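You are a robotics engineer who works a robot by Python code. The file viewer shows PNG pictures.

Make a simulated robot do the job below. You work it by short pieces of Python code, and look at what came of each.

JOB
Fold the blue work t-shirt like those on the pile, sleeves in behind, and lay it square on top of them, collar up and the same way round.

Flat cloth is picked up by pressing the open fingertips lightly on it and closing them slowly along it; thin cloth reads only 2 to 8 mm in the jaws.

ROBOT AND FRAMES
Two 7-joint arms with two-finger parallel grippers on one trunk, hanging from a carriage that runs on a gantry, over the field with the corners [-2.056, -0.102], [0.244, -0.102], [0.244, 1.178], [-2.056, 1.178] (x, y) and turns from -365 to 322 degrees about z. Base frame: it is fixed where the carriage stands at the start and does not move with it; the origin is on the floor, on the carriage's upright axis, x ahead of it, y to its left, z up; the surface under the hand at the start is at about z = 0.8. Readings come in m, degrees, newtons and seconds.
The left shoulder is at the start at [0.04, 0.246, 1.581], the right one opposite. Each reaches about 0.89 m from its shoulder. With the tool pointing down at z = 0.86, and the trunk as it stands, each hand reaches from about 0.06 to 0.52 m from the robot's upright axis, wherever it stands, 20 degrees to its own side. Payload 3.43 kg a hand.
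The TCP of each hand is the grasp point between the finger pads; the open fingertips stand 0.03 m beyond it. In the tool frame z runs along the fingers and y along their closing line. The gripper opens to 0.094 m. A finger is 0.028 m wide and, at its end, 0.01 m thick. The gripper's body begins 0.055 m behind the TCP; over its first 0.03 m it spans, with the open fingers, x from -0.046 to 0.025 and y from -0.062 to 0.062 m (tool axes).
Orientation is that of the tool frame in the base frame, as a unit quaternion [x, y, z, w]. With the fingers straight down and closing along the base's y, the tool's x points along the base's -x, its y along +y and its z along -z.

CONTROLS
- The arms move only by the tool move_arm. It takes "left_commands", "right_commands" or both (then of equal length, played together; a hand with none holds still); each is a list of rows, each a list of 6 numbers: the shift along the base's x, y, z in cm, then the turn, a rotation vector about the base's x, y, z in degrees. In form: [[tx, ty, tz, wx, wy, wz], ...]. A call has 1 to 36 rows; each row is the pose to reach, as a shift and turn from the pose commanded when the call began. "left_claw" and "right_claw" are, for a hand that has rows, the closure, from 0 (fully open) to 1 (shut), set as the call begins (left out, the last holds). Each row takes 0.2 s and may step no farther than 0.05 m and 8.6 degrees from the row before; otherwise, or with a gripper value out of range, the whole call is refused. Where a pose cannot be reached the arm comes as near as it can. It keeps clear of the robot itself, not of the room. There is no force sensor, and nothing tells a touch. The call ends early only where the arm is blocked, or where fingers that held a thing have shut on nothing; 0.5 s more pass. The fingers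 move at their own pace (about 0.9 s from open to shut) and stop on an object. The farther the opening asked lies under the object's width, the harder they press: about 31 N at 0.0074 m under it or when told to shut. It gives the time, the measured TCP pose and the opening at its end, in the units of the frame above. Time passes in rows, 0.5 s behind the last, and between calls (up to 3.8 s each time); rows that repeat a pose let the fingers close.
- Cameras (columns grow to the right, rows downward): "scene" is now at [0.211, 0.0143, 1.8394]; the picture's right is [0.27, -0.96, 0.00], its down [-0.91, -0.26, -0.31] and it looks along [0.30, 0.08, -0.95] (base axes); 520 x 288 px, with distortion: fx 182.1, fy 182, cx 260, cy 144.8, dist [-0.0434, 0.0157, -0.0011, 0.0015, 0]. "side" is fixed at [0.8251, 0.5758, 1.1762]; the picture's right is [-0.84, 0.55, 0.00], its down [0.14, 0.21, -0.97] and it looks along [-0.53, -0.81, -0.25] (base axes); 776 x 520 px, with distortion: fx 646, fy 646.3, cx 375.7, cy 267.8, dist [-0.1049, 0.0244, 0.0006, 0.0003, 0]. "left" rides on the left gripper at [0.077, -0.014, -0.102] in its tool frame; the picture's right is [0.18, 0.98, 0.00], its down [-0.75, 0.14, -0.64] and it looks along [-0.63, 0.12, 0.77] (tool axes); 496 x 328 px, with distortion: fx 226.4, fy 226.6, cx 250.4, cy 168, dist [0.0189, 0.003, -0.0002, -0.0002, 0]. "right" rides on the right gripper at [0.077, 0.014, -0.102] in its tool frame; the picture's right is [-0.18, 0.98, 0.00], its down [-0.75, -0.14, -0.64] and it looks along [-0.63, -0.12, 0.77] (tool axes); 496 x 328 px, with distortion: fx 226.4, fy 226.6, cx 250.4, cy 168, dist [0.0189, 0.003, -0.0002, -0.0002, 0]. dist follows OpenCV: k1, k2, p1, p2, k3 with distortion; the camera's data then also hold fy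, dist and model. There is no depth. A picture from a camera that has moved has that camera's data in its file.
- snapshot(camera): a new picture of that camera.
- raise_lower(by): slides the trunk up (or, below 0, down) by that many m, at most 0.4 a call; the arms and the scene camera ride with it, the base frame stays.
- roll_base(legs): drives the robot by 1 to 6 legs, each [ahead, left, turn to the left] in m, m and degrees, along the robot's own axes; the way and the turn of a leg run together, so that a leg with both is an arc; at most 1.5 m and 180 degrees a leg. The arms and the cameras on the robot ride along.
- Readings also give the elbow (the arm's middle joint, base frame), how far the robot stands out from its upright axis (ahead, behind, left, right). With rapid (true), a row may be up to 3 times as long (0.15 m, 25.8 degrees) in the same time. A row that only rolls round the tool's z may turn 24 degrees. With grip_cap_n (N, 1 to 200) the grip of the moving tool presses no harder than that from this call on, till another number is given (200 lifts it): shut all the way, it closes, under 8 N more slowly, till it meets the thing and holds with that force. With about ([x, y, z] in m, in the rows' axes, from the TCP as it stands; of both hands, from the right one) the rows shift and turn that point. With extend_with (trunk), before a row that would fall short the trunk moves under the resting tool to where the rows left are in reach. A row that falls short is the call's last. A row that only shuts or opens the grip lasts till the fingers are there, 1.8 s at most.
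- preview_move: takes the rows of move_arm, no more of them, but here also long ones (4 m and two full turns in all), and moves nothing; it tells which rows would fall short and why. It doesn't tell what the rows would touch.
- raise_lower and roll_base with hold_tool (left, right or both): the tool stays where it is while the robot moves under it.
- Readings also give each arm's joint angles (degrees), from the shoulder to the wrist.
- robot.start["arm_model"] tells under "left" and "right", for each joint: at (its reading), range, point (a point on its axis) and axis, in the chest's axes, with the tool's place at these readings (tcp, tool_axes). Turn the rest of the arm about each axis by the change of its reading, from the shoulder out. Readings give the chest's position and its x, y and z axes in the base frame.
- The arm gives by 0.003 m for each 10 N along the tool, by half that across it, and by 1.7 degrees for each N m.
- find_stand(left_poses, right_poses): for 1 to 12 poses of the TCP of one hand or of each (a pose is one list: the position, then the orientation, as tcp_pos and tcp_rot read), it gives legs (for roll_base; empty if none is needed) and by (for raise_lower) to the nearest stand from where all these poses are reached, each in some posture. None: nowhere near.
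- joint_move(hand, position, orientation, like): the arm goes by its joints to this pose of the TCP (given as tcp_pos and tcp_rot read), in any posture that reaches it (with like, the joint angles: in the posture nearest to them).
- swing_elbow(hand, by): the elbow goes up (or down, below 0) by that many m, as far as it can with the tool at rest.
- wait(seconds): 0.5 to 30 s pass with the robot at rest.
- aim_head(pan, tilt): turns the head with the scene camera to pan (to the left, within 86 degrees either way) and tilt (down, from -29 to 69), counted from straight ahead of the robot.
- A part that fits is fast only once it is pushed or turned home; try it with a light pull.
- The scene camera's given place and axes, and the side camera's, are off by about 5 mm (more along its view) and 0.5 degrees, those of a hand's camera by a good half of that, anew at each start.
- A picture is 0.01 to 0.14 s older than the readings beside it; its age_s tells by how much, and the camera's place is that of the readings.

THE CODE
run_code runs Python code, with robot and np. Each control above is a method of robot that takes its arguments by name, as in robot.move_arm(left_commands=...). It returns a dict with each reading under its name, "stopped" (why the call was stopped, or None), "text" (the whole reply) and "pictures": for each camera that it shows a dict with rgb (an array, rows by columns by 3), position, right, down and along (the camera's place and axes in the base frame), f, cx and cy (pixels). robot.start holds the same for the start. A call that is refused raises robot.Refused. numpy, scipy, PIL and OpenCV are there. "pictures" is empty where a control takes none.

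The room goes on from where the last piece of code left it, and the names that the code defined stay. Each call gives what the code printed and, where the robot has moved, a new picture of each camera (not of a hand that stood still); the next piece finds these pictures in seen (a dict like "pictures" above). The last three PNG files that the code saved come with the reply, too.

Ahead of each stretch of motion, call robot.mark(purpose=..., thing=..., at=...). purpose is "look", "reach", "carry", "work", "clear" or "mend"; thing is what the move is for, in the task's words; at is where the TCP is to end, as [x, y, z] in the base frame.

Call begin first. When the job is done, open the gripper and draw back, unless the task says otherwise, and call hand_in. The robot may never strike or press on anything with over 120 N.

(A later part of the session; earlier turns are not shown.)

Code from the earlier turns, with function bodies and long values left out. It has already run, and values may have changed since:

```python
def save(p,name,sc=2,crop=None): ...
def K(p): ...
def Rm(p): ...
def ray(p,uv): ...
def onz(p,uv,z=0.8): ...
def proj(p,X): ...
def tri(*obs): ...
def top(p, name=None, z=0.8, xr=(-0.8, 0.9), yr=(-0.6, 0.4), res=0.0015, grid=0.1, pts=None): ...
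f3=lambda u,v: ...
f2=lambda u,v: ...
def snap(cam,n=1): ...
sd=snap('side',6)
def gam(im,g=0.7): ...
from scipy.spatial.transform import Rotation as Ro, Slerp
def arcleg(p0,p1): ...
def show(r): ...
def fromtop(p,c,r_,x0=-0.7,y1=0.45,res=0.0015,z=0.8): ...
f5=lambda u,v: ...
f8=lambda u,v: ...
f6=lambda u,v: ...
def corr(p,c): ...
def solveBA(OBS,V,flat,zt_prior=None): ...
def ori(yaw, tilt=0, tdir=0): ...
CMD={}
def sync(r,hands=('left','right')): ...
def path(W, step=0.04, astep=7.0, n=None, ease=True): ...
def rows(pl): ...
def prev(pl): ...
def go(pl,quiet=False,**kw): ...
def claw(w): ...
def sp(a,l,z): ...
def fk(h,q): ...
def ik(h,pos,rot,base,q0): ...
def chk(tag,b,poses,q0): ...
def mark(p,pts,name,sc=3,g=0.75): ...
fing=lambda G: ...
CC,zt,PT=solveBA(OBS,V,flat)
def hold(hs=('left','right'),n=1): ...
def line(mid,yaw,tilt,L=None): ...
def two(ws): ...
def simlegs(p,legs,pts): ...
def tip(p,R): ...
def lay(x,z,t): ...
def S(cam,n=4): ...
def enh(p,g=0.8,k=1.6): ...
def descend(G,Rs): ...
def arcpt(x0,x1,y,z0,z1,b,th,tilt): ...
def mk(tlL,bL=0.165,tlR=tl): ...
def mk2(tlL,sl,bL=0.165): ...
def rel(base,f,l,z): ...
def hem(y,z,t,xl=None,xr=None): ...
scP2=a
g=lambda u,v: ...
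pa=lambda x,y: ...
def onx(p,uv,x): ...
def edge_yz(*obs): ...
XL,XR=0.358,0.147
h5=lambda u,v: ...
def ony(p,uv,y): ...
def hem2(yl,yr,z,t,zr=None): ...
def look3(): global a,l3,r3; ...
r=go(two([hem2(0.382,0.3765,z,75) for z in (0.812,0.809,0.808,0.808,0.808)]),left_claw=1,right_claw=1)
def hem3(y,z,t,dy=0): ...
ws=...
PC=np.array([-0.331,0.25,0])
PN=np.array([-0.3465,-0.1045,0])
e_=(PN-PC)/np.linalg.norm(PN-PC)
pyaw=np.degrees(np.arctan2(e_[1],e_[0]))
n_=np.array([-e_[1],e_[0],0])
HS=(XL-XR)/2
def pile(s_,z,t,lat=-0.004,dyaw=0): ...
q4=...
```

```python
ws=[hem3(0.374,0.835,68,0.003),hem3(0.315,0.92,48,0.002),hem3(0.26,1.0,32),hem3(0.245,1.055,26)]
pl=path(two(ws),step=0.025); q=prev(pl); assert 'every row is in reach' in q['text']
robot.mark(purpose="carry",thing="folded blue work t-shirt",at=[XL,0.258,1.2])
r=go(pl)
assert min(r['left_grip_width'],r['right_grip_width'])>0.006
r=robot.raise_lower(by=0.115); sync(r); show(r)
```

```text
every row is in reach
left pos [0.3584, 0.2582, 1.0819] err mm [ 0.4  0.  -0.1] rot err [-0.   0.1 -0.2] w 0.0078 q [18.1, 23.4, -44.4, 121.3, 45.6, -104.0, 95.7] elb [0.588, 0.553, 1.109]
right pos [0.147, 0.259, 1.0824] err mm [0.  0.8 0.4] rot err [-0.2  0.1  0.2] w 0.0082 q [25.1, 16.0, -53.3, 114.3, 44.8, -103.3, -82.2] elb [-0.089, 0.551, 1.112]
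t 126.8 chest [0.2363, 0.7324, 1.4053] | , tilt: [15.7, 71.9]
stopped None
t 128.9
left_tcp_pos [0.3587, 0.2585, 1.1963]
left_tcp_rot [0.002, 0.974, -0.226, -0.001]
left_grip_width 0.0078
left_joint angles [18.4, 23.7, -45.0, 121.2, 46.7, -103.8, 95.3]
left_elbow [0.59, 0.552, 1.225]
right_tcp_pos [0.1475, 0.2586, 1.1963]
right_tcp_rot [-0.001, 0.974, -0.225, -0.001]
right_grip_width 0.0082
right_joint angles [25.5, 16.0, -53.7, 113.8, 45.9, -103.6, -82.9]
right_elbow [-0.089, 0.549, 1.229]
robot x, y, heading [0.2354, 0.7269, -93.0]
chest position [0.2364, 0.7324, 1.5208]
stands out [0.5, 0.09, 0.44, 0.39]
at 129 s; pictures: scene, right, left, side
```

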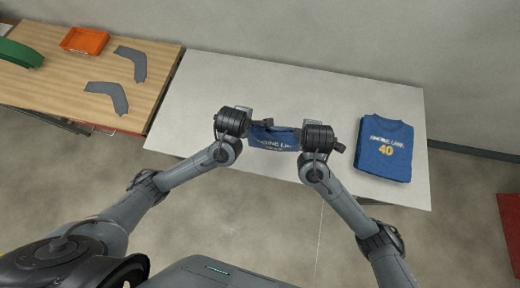

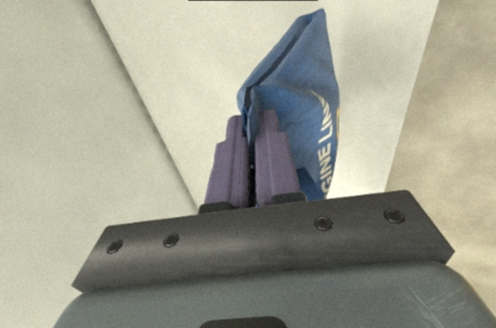

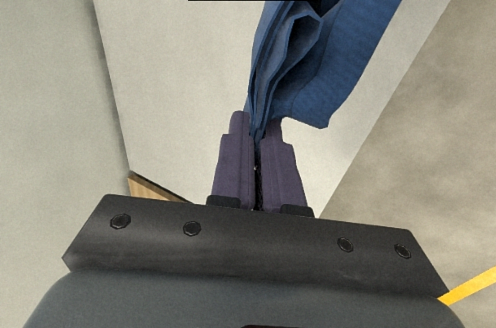

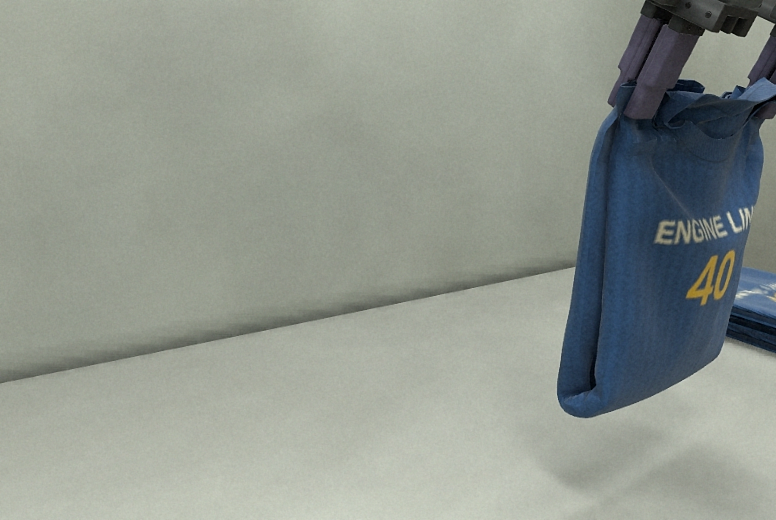

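```python
b=S('side',3); rr=S('right'); a=S('scene',4)
bl=onx(b,(583,417),0.385); br=tri((b,(718,356)),(rr,(318,10))); print(bl,br)
save(enh(b),'a.png',4,(540,40,776,430))
assert bl[2]>0.872
p0=r['robot x, y, heading']
robot.mark(purpose="carry",thing="folded blue work t-shirt, to the pile",at=[-0.23,0.262,1.196])
r=robot.roll_base(legs=[arcleg(p0,(p0[0]-0.588,p0[1]+0.012,p0[2]))]); sync(r); show(r)
```

```text
[0.385  0.2434 0.9039] (array([0.1238, 0.2234, 0.896 ]), [0.0024, 0.0024])
stopped None
t 133.4
left_tcp_pos [-0.2344, 0.273, 1.1968]
left_tcp_rot [0.008, 0.974, -0.226, -0.003]
left_grip_width 0.0078
left_joint angles [18.4, 23.7, -45.0, 121.3, 46.7, -103.9, 95.3]
left_elbow [0.001, 0.563, 1.225]
right_tcp_pos [-0.4457, 0.2764, 1.1968]
right_tcp_rot [0.006, 0.975, -0.224, -0.003]
right_grip_width 0.0082
right_joint angles [25.6, 16.0, -53.7, 113.9, 45.8, -103.7, -82.9]
right_elbow [-0.678, 0.57, 1.229]
robot x, y, heading [-0.3476, 0.754, -93.7]
chest position [-0.3497, 0.7486, 1.5208]
stands out [0.5, 0.09, 0.44, 0.39]
at 134 s; pictures: scene, right, left, side, a.png
```

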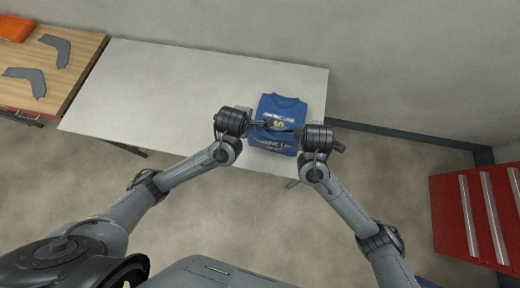

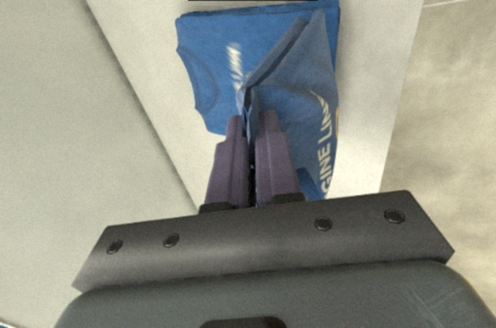

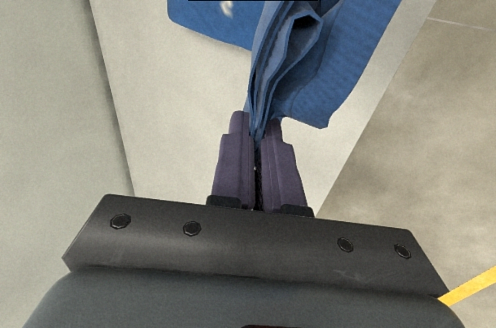

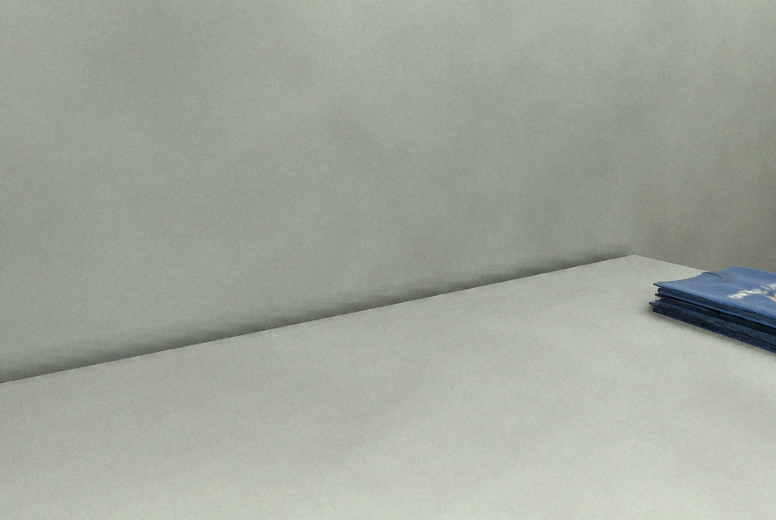

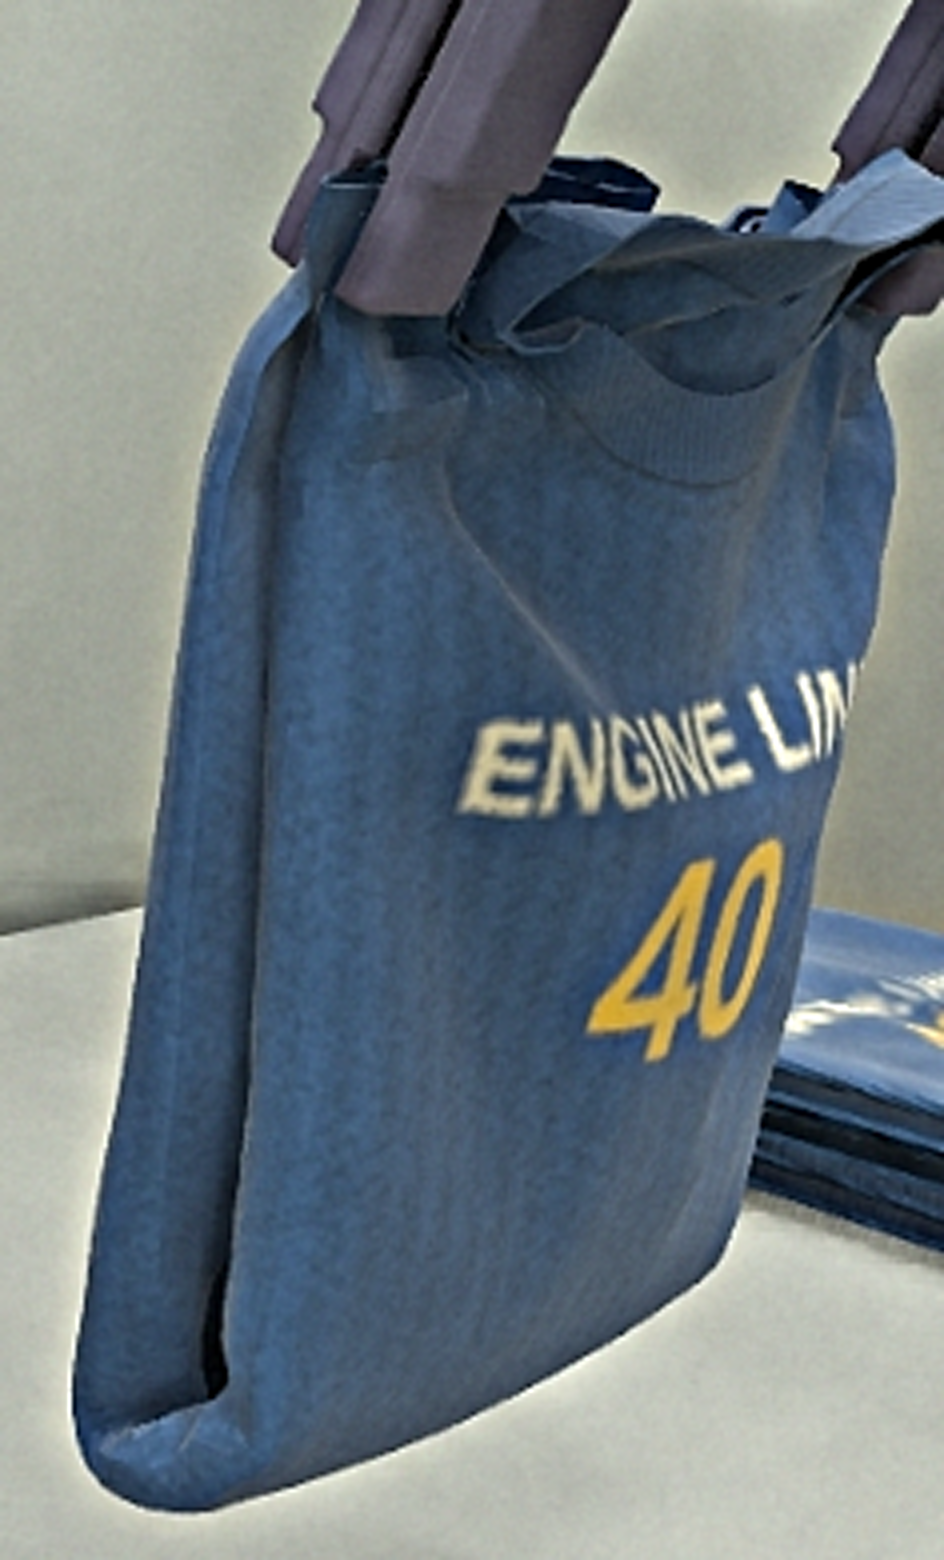

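```python
a=S('scene',6); l=S('left'); rr=S('right')
pp=lambda x,y:tuple(proj(scP2,[x,y,0.852])[0])
print('neck -x',tri((rr,(176.5,50)),(scP2,pp(-0.418,-0.101)),(corr(sd,CC['side']),f6(618,254))))
print('neck +x',tri((rr,(194,108)),(scP2,pp(-0.275,-0.108))))
print('sh -x',tri((rr,(176,20)),(scP2,pp(-0.487,-0.068))))
print('crease -x',tri((rr,(337,3)),(scP2,pp(-0.463,0.252))))
kw=dict(z=0.852,xr=(-0.6,-0.1),yr=(-0.2,0.35),res=0.0007,grid=0.05)
top(enh(a),'a.png',**kw); top(enh(rr),'b.png',**kw); top(enh(l),'c.png',**kw)
```

```text
neck -x (array([-0.4283, -0.1069,  0.8399]), [0.0031, 0.0014, 0.0021])
neck +x (array([-0.2824, -0.1152,  0.8411]), [0.0005, 0.0005])
sh -x (array([-0.4868, -0.0665,  0.8503]), [0.0023, 0.0023])
crease -x (array([-0.4673,  0.2533,  0.8468]), [0.0021, 0.0021])
at 138 s; pictures: a.png, b.png, c.png
```

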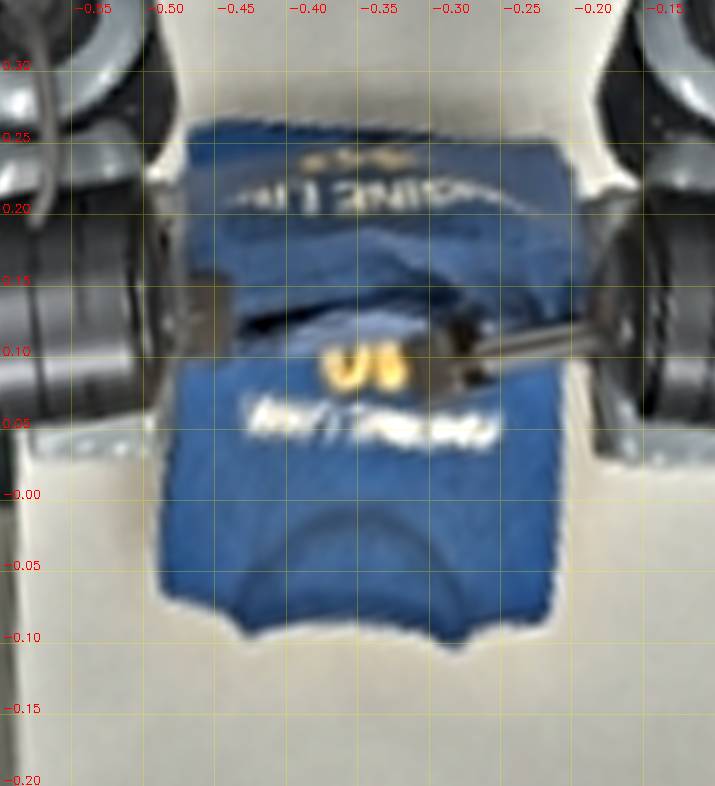

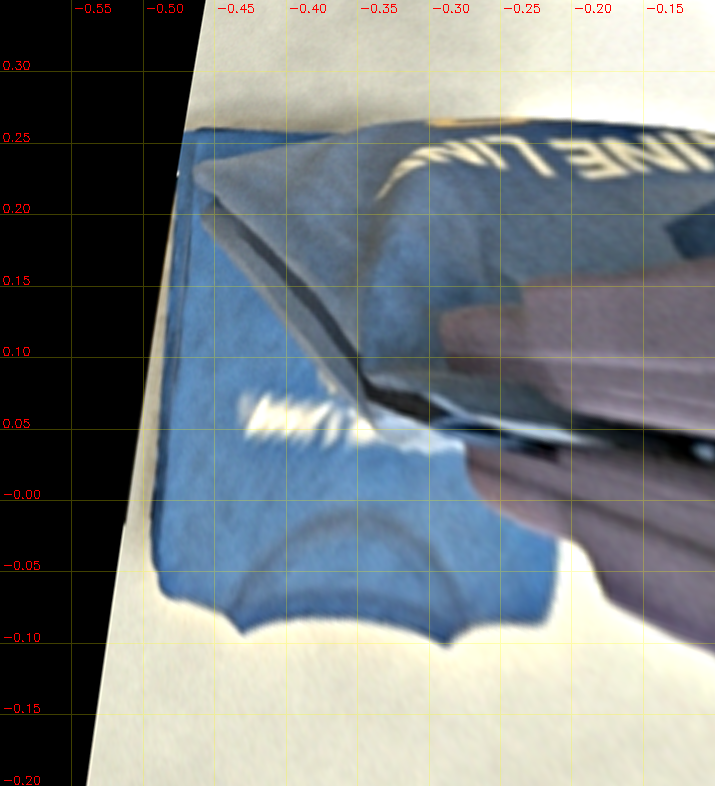

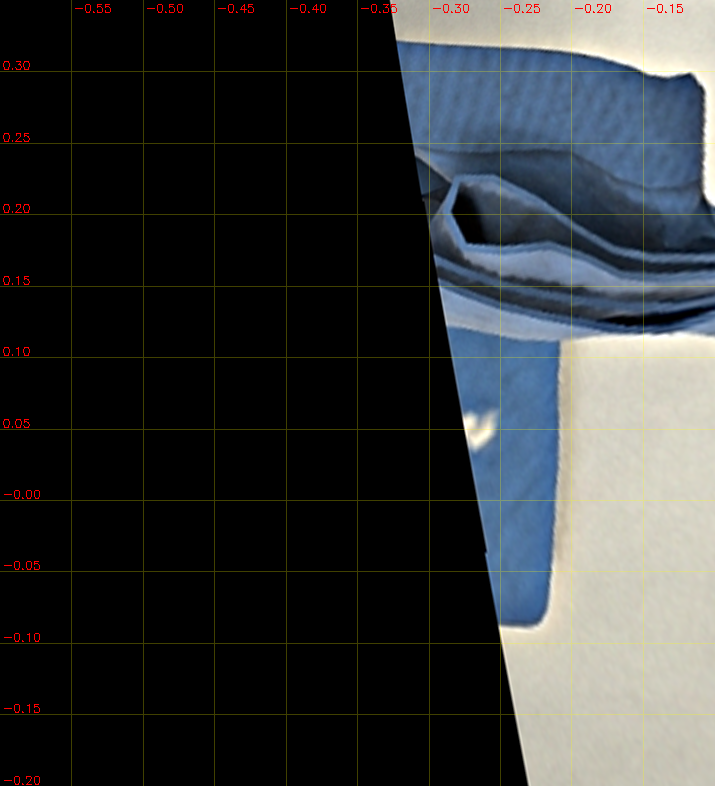

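```python
PC=np.array([-0.332,0.249,0]); pyaw=-93.4; e_=np.array([np.cos(np.radians(pyaw)),np.sin(np.radians(pyaw)),0]); n_=np.array([-e_[1],e_[0],0]); HS=0.1072
ws=[pile(-0.004,1.145,25,-0.002),pile(0.003,1.128,24,-0.002),pile(0.033,1.105,22,-0.002),pile(0.098,1.055,20,-0.002),pile(0.16,1.005,20,-0.002),pile(0.18,0.987,20,-0.002)]
pl=path(two(ws),step=0.018); q=prev(pl); assert 'every row is in reach' in q['text']
robot.mark(purpose="carry",thing="folded blue work t-shirt, lay it on the pile",at=[-0.245,-0.06,0.895])
r=go(pl)
a=S('scene',6); l=S('left'); rr=S('right')
top(enh(a),'a.png',**kw); save(enh(rr),'b.png',2.5); save(enh(S('side',3)),'c.png',6,(600,150,776,380))
```

```text
every row is in reach
left pos [-0.2374, 0.0729, 1.0155] err mm [-0.3 -0.4  0.3] rot err [-0.2 -0.  -0.1] w 0.0078 q [34.0, -11.7, -0.3, 49.9, 24.8, -61.8, 71.3] elb [-0.19, 0.486, 1.263]
right pos [-0.4507, 0.0861, 1.0156] err mm [0.4 0.1 0.4] rot err [-0.3  0.2 -0.1] w 0.0082 q [39.0, -15.4, -12.2, 38.8, 20.4, -59.0, -91.3] elb [-0.517, 0.491, 1.287]
t 141.4 chest [-0.35, 0.7485, 1.5205] | , tilt: [15.7, 71.9]
at 142 s; pictures: scene, right, left, side, a.png, b.png, c.png
```

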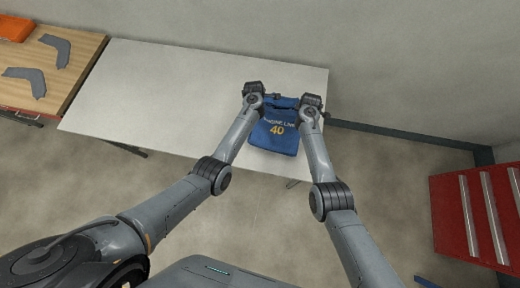

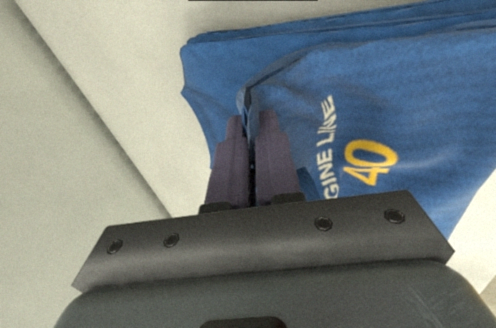

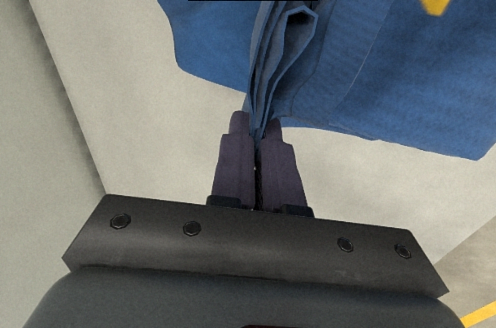

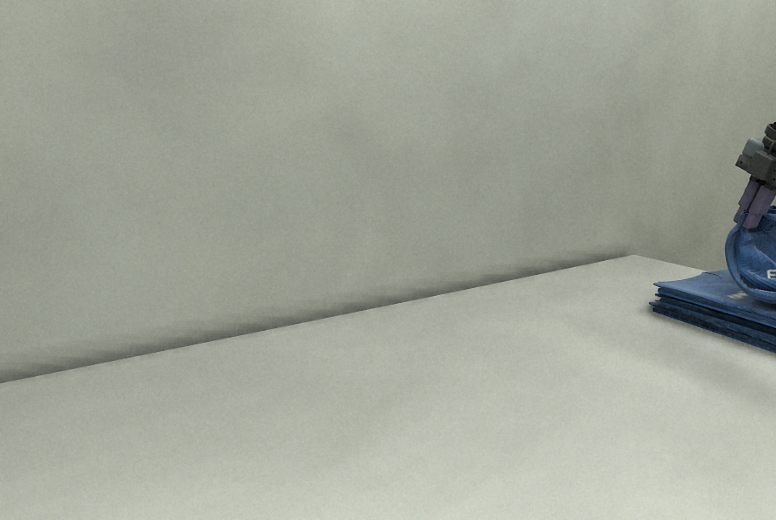

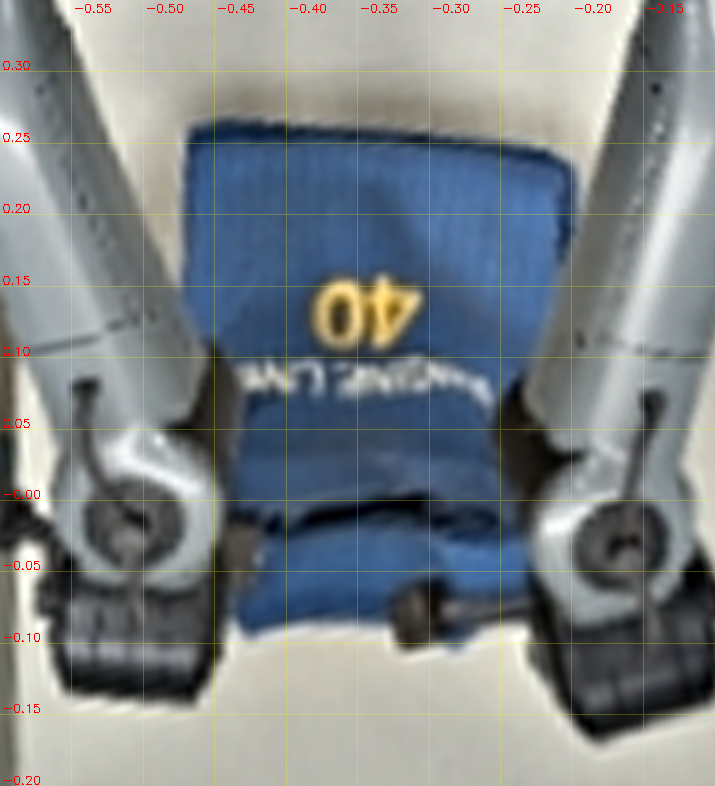

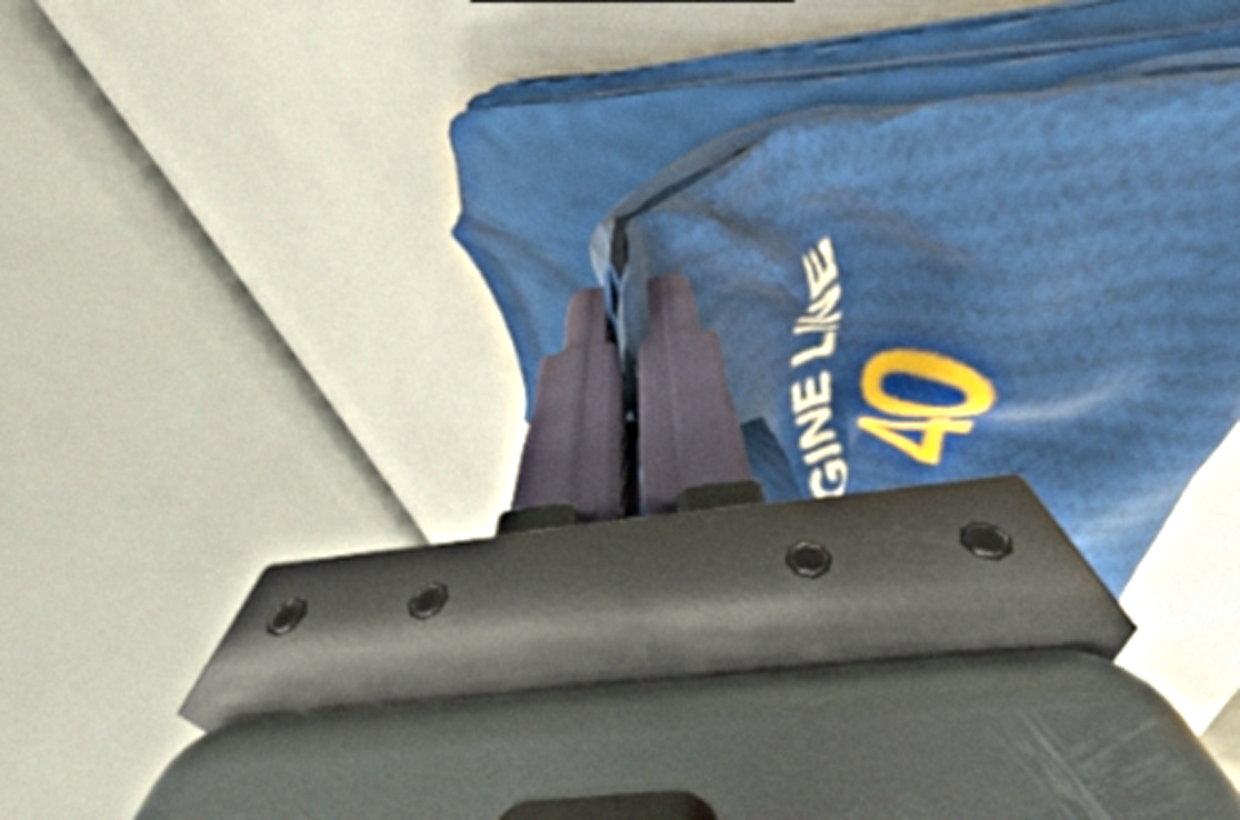

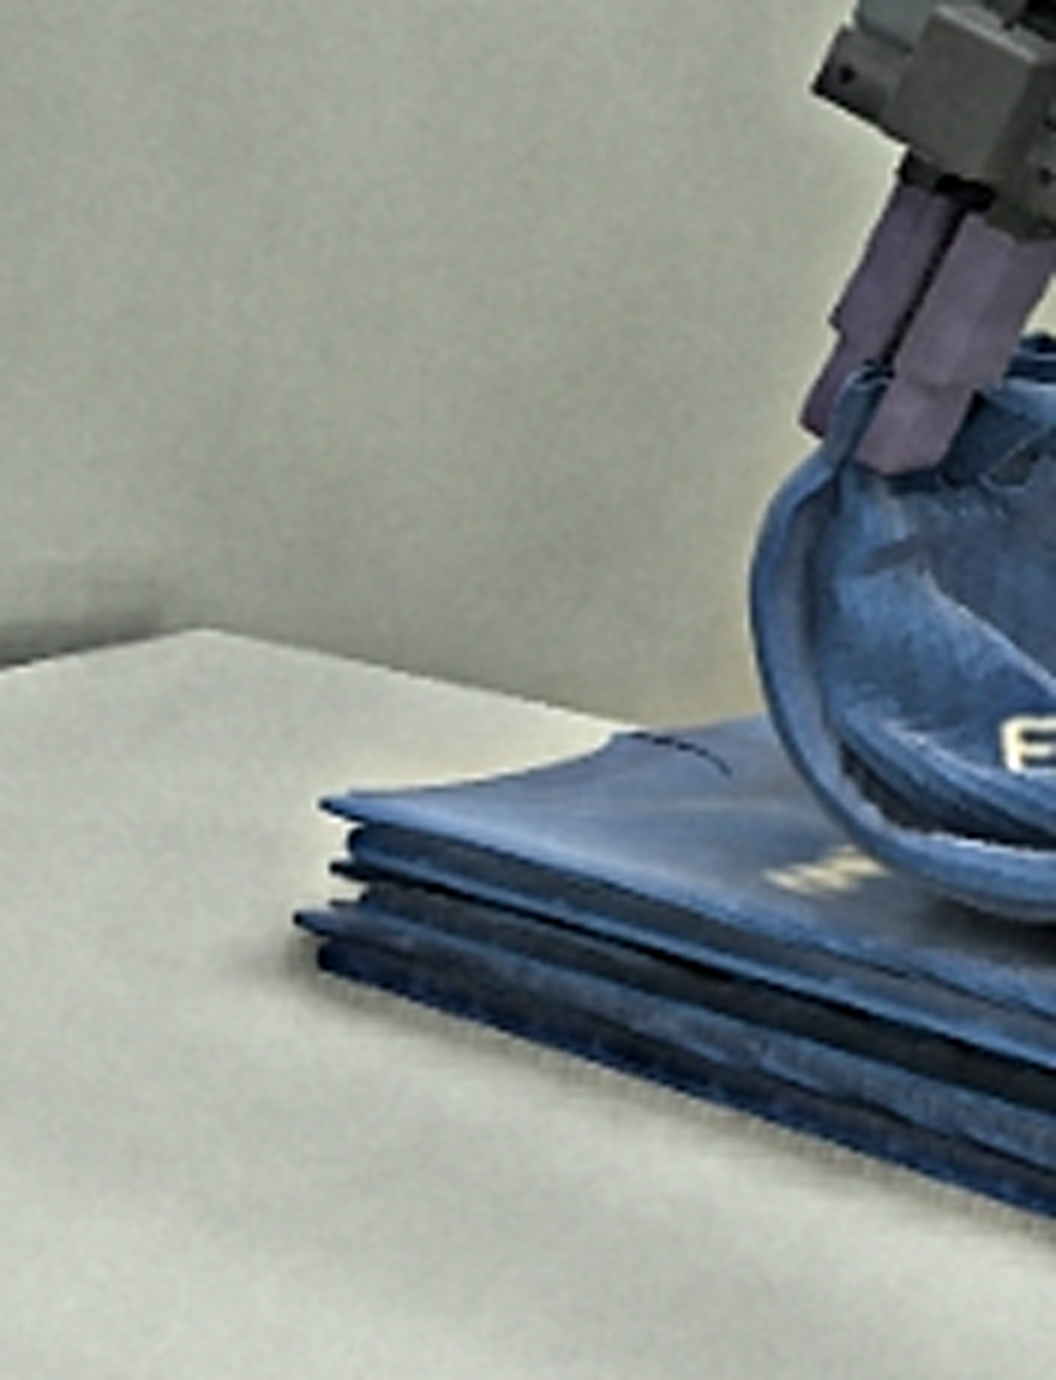

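```python
keep=dict(CMD)
r=robot.roll_base(legs=[[0.45,0,0]],hold_tool="both"); print(r['text']); sync(r)
```

```text
t: 143.8
left_tcp_pos: [-0.2374, 0.0734, 1.015]
left_tcp_rot: [0.03, 0.984, -0.175, -0.004]
left_grip_width: 0.0078
left_joint angles: [25.3, -11.6, -3.7, 63.0, 29.2, -66.3, 68.0]
left_elbow: [-0.191, 0.488, 1.234]
right_tcp_pos: [-0.4508, 0.0866, 1.0146]
right_tcp_rot: [0.03, 0.984, -0.176, -0.007]
right_grip_width: 0.0082
right_joint angles: [29.1, -13.7, -17.1, 54.4, 25.2, -65.0, -94.1]
right_elbow: [-0.524, 0.495, 1.249]
trunk travel left (down, up): [-0.674, 0.107]
robot x, y, heading: [-0.3531, 0.7087, -93.9]
stands out: [0.66, 0.09, 0.31, 0.32]
chest position: [-0.3526, 0.7097, 1.5205]
chest axes: [[-0.0666, -0.9978, -0.0002], [0.9978, -0.0666, 0.0], [0.0, -0.0002, 1.0]]
head pan, tilt: [15.7, 71.9]
cut short: leg 1
at 144 s; pictures: scene, side
```

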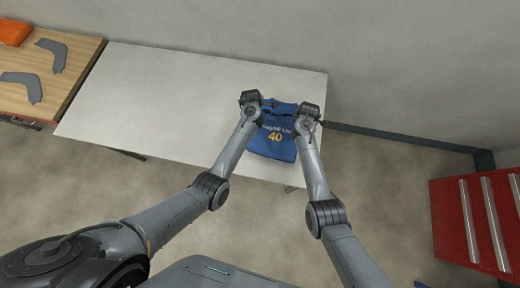

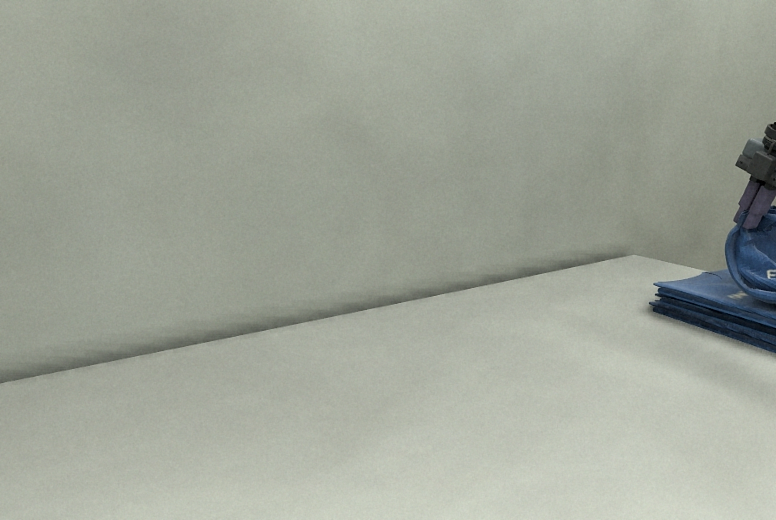

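```python
print(r['stopped'])
r=robot.roll_base(legs=[[0.14,0,0]],hold_tool="both"); print(r['text'],r['stopped']); sync(r)
```

```text
None
t: 145.6
left_tcp_pos: [-0.2377, 0.0732, 1.0154]
left_tcp_rot: [0.03, 0.984, -0.175, -0.004]
left_grip_width: 0.0078
left_joint angles: [20.3, -11.1, -6.1, 70.1, 31.8, -68.5, 66.5]
left_elbow: [-0.189, 0.488, 1.22]
right_tcp_pos: [-0.451, 0.0861, 1.015]
right_tcp_rot: [0.03, 0.984, -0.176, -0.007]
right_grip_width: 0.0082
right_joint angles: [24.0, -12.2, -20.3, 62.4, 27.8, -67.8, -95.0]
right_elbow: [-0.531, 0.495, 1.232]
trunk travel left (down, up): [-0.674, 0.107]
robot x, y, heading: [-0.3531, 0.6822, -93.6]
stands out: [0.63, 0.09, 0.31, 0.31]
chest position: [-0.3543, 0.6839, 1.5205]
chest axes: [[-0.0666, -0.9978, 0.0], [0.9978, -0.0666, 0.0], [0.0, 0.0, 1.0]]
head pan, tilt: [15.7, 71.9]
cut short: leg 1 None
at 146 s; pictures: scene, side
```

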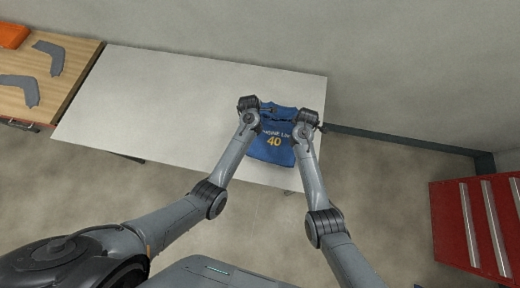

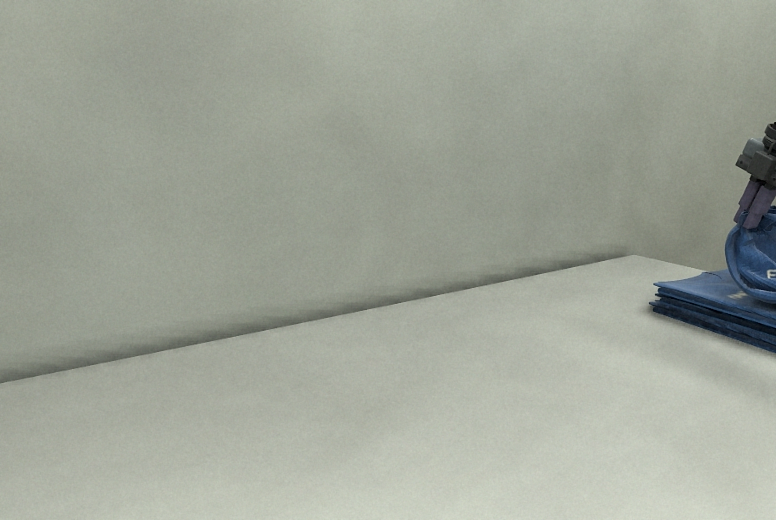

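```python
r=robot.roll_base(legs=[[0.035,0,0]]*6,hold_tool="both"); print(r['text'],r['stopped']); sync(r)
```

```text
t: 146.9
left_tcp_pos: [-0.2372, 0.0733, 1.0153]
left_tcp_rot: [0.03, 0.984, -0.175, -0.004]
left_grip_width: 0.0078
left_joint angles: [18.0, -10.7, -7.1, 73.3, 33.0, -69.3, 65.9]
left_elbow: [-0.188, 0.488, 1.214]
right_tcp_pos: [-0.4511, 0.0862, 1.0151]
right_tcp_rot: [0.03, 0.984, -0.176, -0.007]
right_grip_width: 0.0082
right_joint angles: [21.8, -11.3, -21.9, 65.7, 29.0, -69.0, -95.2]
right_elbow: [-0.536, 0.4939, 1.225]
trunk travel left (down, up): [-0.674, 0.107]
robot x, y, heading: [-0.3541, 0.675, -93.7]
stands out: [0.62, 0.09, 0.31, 0.31]
chest position: [-0.3551, 0.6718, 1.5206]
chest axes: [[-0.0666, -0.9978, 0.0001], [0.9978, -0.0666, 0.0], [0.0, 0.0001, 1.0]]
head pan, tilt: [15.7, 71.9]
cut short: leg 1 None
at 147 s; pictures: scene, side
```

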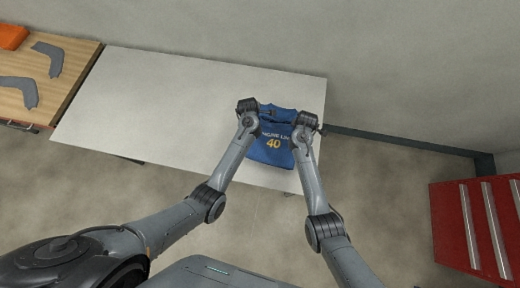

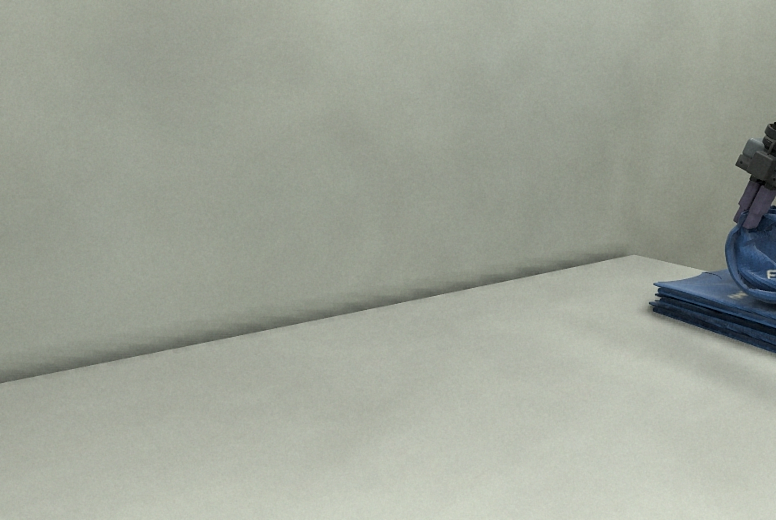

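```python
r=robot.raise_lower(by=-0.17,hold_tool="both"); print(r['text']); sync(r)
for yc in (0.56,0.50,0.45):
  for zc in (1.35,1.28):
    for t in (-20,-30,-40):
        w=pile(0.287,0.878,t,-0.002); b=np.array([-0.355-(0.672-yc)*0.066,yc,zc,-93.8]); o=[]
        for h,ww in zip(('left','right'),w):
            qq,e,el=ik(h,ww[0],ww[1],b,np.array(r[h+'_joint angles'])); o+=[round(e,1),int(qq[3]),int(qq[5])]
        print(yc,zc,t,o)
```

```text
t: 150.5
left_tcp_pos: [-0.2372, 0.0732, 1.0161]
left_tcp_rot: [0.03, 0.984, -0.175, -0.004]
left_grip_width: 0.0078
left_joint angles: [27.7, 4.5, -26.9, 92.5, 45.3, -100.2, 71.7]
left_elbow: [-0.112, 0.433, 1.064]
right_tcp_pos: [-0.4512, 0.0861, 1.0153]
right_tcp_rot: [0.031, 0.984, -0.177, -0.007]
right_grip_width: 0.0082
right_joint angles: [31.6, -1.8, -35.8, 86.0, 39.0, -98.0, -93.5]
right_elbow: [-0.588, 0.448, 1.076]
trunk travel left (down, up): [-0.504, 0.277]
robot x, y, heading: [-0.3541, 0.675, -93.7]
stands out: [0.62, 0.09, 0.33, 0.31]
chest position: [-0.3551, 0.6719, 1.351]
chest axes: [[-0.0666, -0.9978, 0.0], [0.9978, -0.0666, 0.0], [0.0, 0.0, 1.0]]
head pan, tilt: [15.7, 71.9]
0.56 1.35 -20 [np.float64(0.0), 28, -101, np.float64(5.9), 10, -91]
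0.56 1.35 -30 [np.float64(17.5), 10, -98, np.float64(32.8), 10, -95]
0.56 1.35 -40 [np.float64(45.0), 10, -102, np.float64(59.6), 10, -99]
0.56 1.28 -20 [np.float64(3.4), 46, -114, np.float64(0.0), 30, -108]
0.56 1.28 -30 [np.float64(0.1), 12, -108, np.float64(15.9), 10, -103]
0.56 1.28 -40 [np.float64(27.1), 10, -111, np.float64(42.4), 10, -108]
0.5 1.35 -20 [np.float64(0.0), 60, -114, np.float64(0.0), 47, -110]
0.5 1.35 -30 [np.float64(4.3), 41, -114, np.float64(0.0), 24, -107]
0.5 1.35 -40 [np.float64(5.2), 10, -108, np.float64(21.0), 10, -105]
0.5 1.28 -20 [np.float64(42.9), 69, -114, np.float64(25.3), 57, -114]
0.5 1.28 -30 [np.float64(9.5), 2, -114, np.float64(0.0), 9, -114]
0.5 1.28 -40 [np.float64(3.4), 2, -114, np.float64(1.8), 10, -113]
0.45 1.35 -20 [np.float64(19.6), 76, -114, np.float64(5.5), 67, -114]
0.45 1.35 -30 [np.float64(37.7), 58, -114, np.float64(17.1), 48, -114]
0.45 1.35 -40 [np.float64(0.0), 2, -113, np.float64(0.0), 18, -114]
0.45 1.28 -20 [np.float64(60.7), 88, -114, np.float64(48.4), 78, -114]
0.45 1.28 -30 [np.float64(83.9), 74, -114, np.float64(24.9), 2, -114]
0.45 1.28 -40 [np.float64(42.7), 2, -114, np.float64(18.5), 2, -114]
at 151 s; pictures: scene, side
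```

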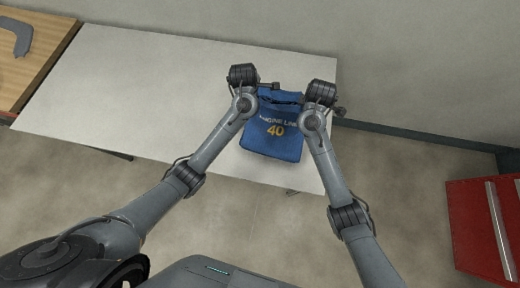

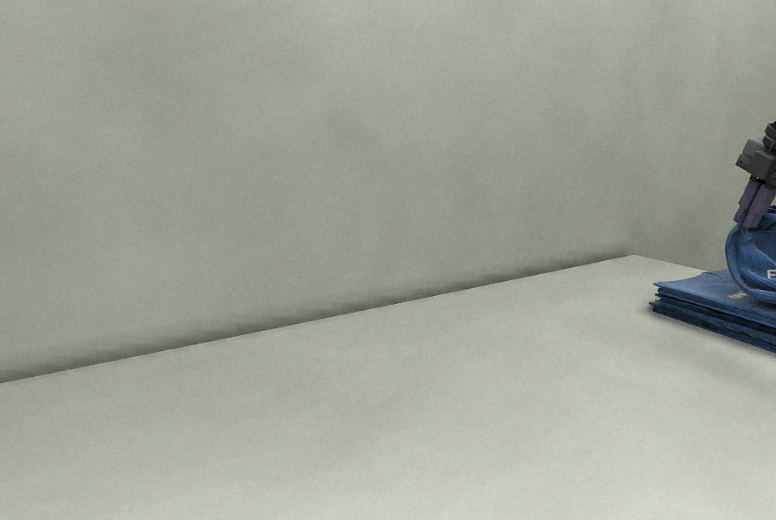

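```python
r=robot.roll_base(legs=[[0.13,0.02,0]],hold_tool="both"); print(r['text']); sync(r)
```

```text
t: 154.1
left_tcp_pos: [-0.2368, 0.0743, 1.0154]
left_tcp_rot: [0.03, 0.984, -0.175, -0.004]
left_grip_width: 0.0078
left_joint angles: [18.6, 21.0, -44.1, 118.6, 47.8, -108.6, 90.3]
left_elbow: [-0.009, 0.354, 1.051]
right_tcp_pos: [-0.4507, 0.087, 1.0152]
right_tcp_rot: [0.03, 0.984, -0.176, -0.007]
right_grip_width: 0.0082
right_joint angles: [23.3, 16.2, -51.1, 114.5, 42.6, -108.3, -79.6]
right_elbow: [-0.673, 0.373, 1.053]
trunk travel left (down, up): [-0.504, 0.277]
robot x, y, heading: [-0.3429, 0.5409, -93.8]
stands out: [0.49, 0.09, 0.42, 0.39]
chest position: [-0.3441, 0.5415, 1.3508]
chest axes: [[-0.0657, -0.9978, -0.0002], [0.9978, -0.0657, 0.0002], [-0.0002, -0.0002, 1.0]]
head pan, tilt: [15.7, 71.9]
at 154 s; pictures: scene, side
```

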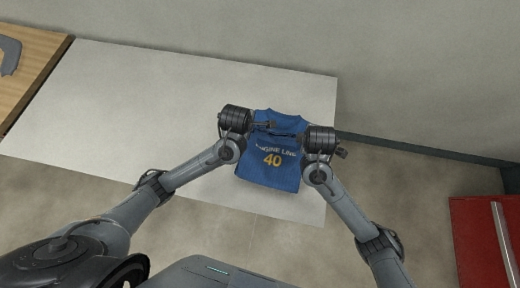

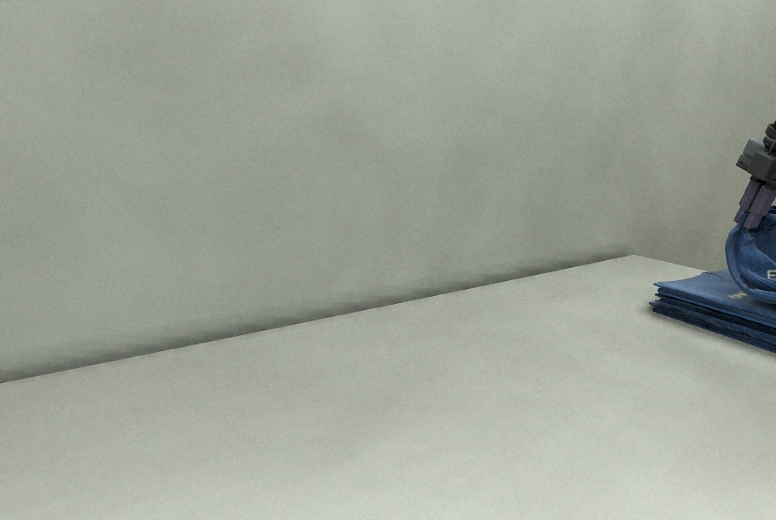

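```python
for tE in (-25,-22,-18):
    ws=[pile(0.225,0.935,6,-0.002),pile(0.26,0.897,-11,-0.002),pile(0.279,0.875,tE,-0.002)]
    pl=path(two(ws),step=0.018,astep=5); q=prev(pl)
    if 'every row is in reach' in q['text']: break
assert 'every row is in reach' in q['text']; print(tE)
robot.mark(purpose="carry",thing="folded blue work t-shirt, lay it on the pile",at=[float(x) for x in ws[-1][0][0]])
r=go(pl)
a=S('scene',6); l=S('left'); rr=S('right')
kw2=dict(kw); kw2['z']=0.868
top(enh(a),'a.png',**kw2); save(enh(rr),'b.png',2.5); save(enh(S('side',3)),'c.png',6,(600,180,776,380))
```

```text
every row is in reach
-25
left pos [-0.2446, -0.0486, 0.9026] err mm [-0.3 -0.2  0.4] rot err [-0.   0.2  0. ] w 0.0078 q [52.8, -10.3, -9.0, 25.3, 28.2, -104.8, 74.8] elb [-0.185, 0.206, 1.173]
right pos [-0.4581, -0.036, 0.9031] err mm [ 0.2 -0.3  0.9] rot err [-0.   0.2 -0.1] w 0.0082 q [61.1, -14.2, -1.4, 9.7, 1.1, -96.0, -77.1] elb [-0.529, 0.21, 1.219]
t 157.1 chest [-0.3442, 0.5415, 1.3496] | , tilt: [15.7, 71.9]
at 157 s; pictures: scene, right, left, side, a.png, b.png, c.png
```

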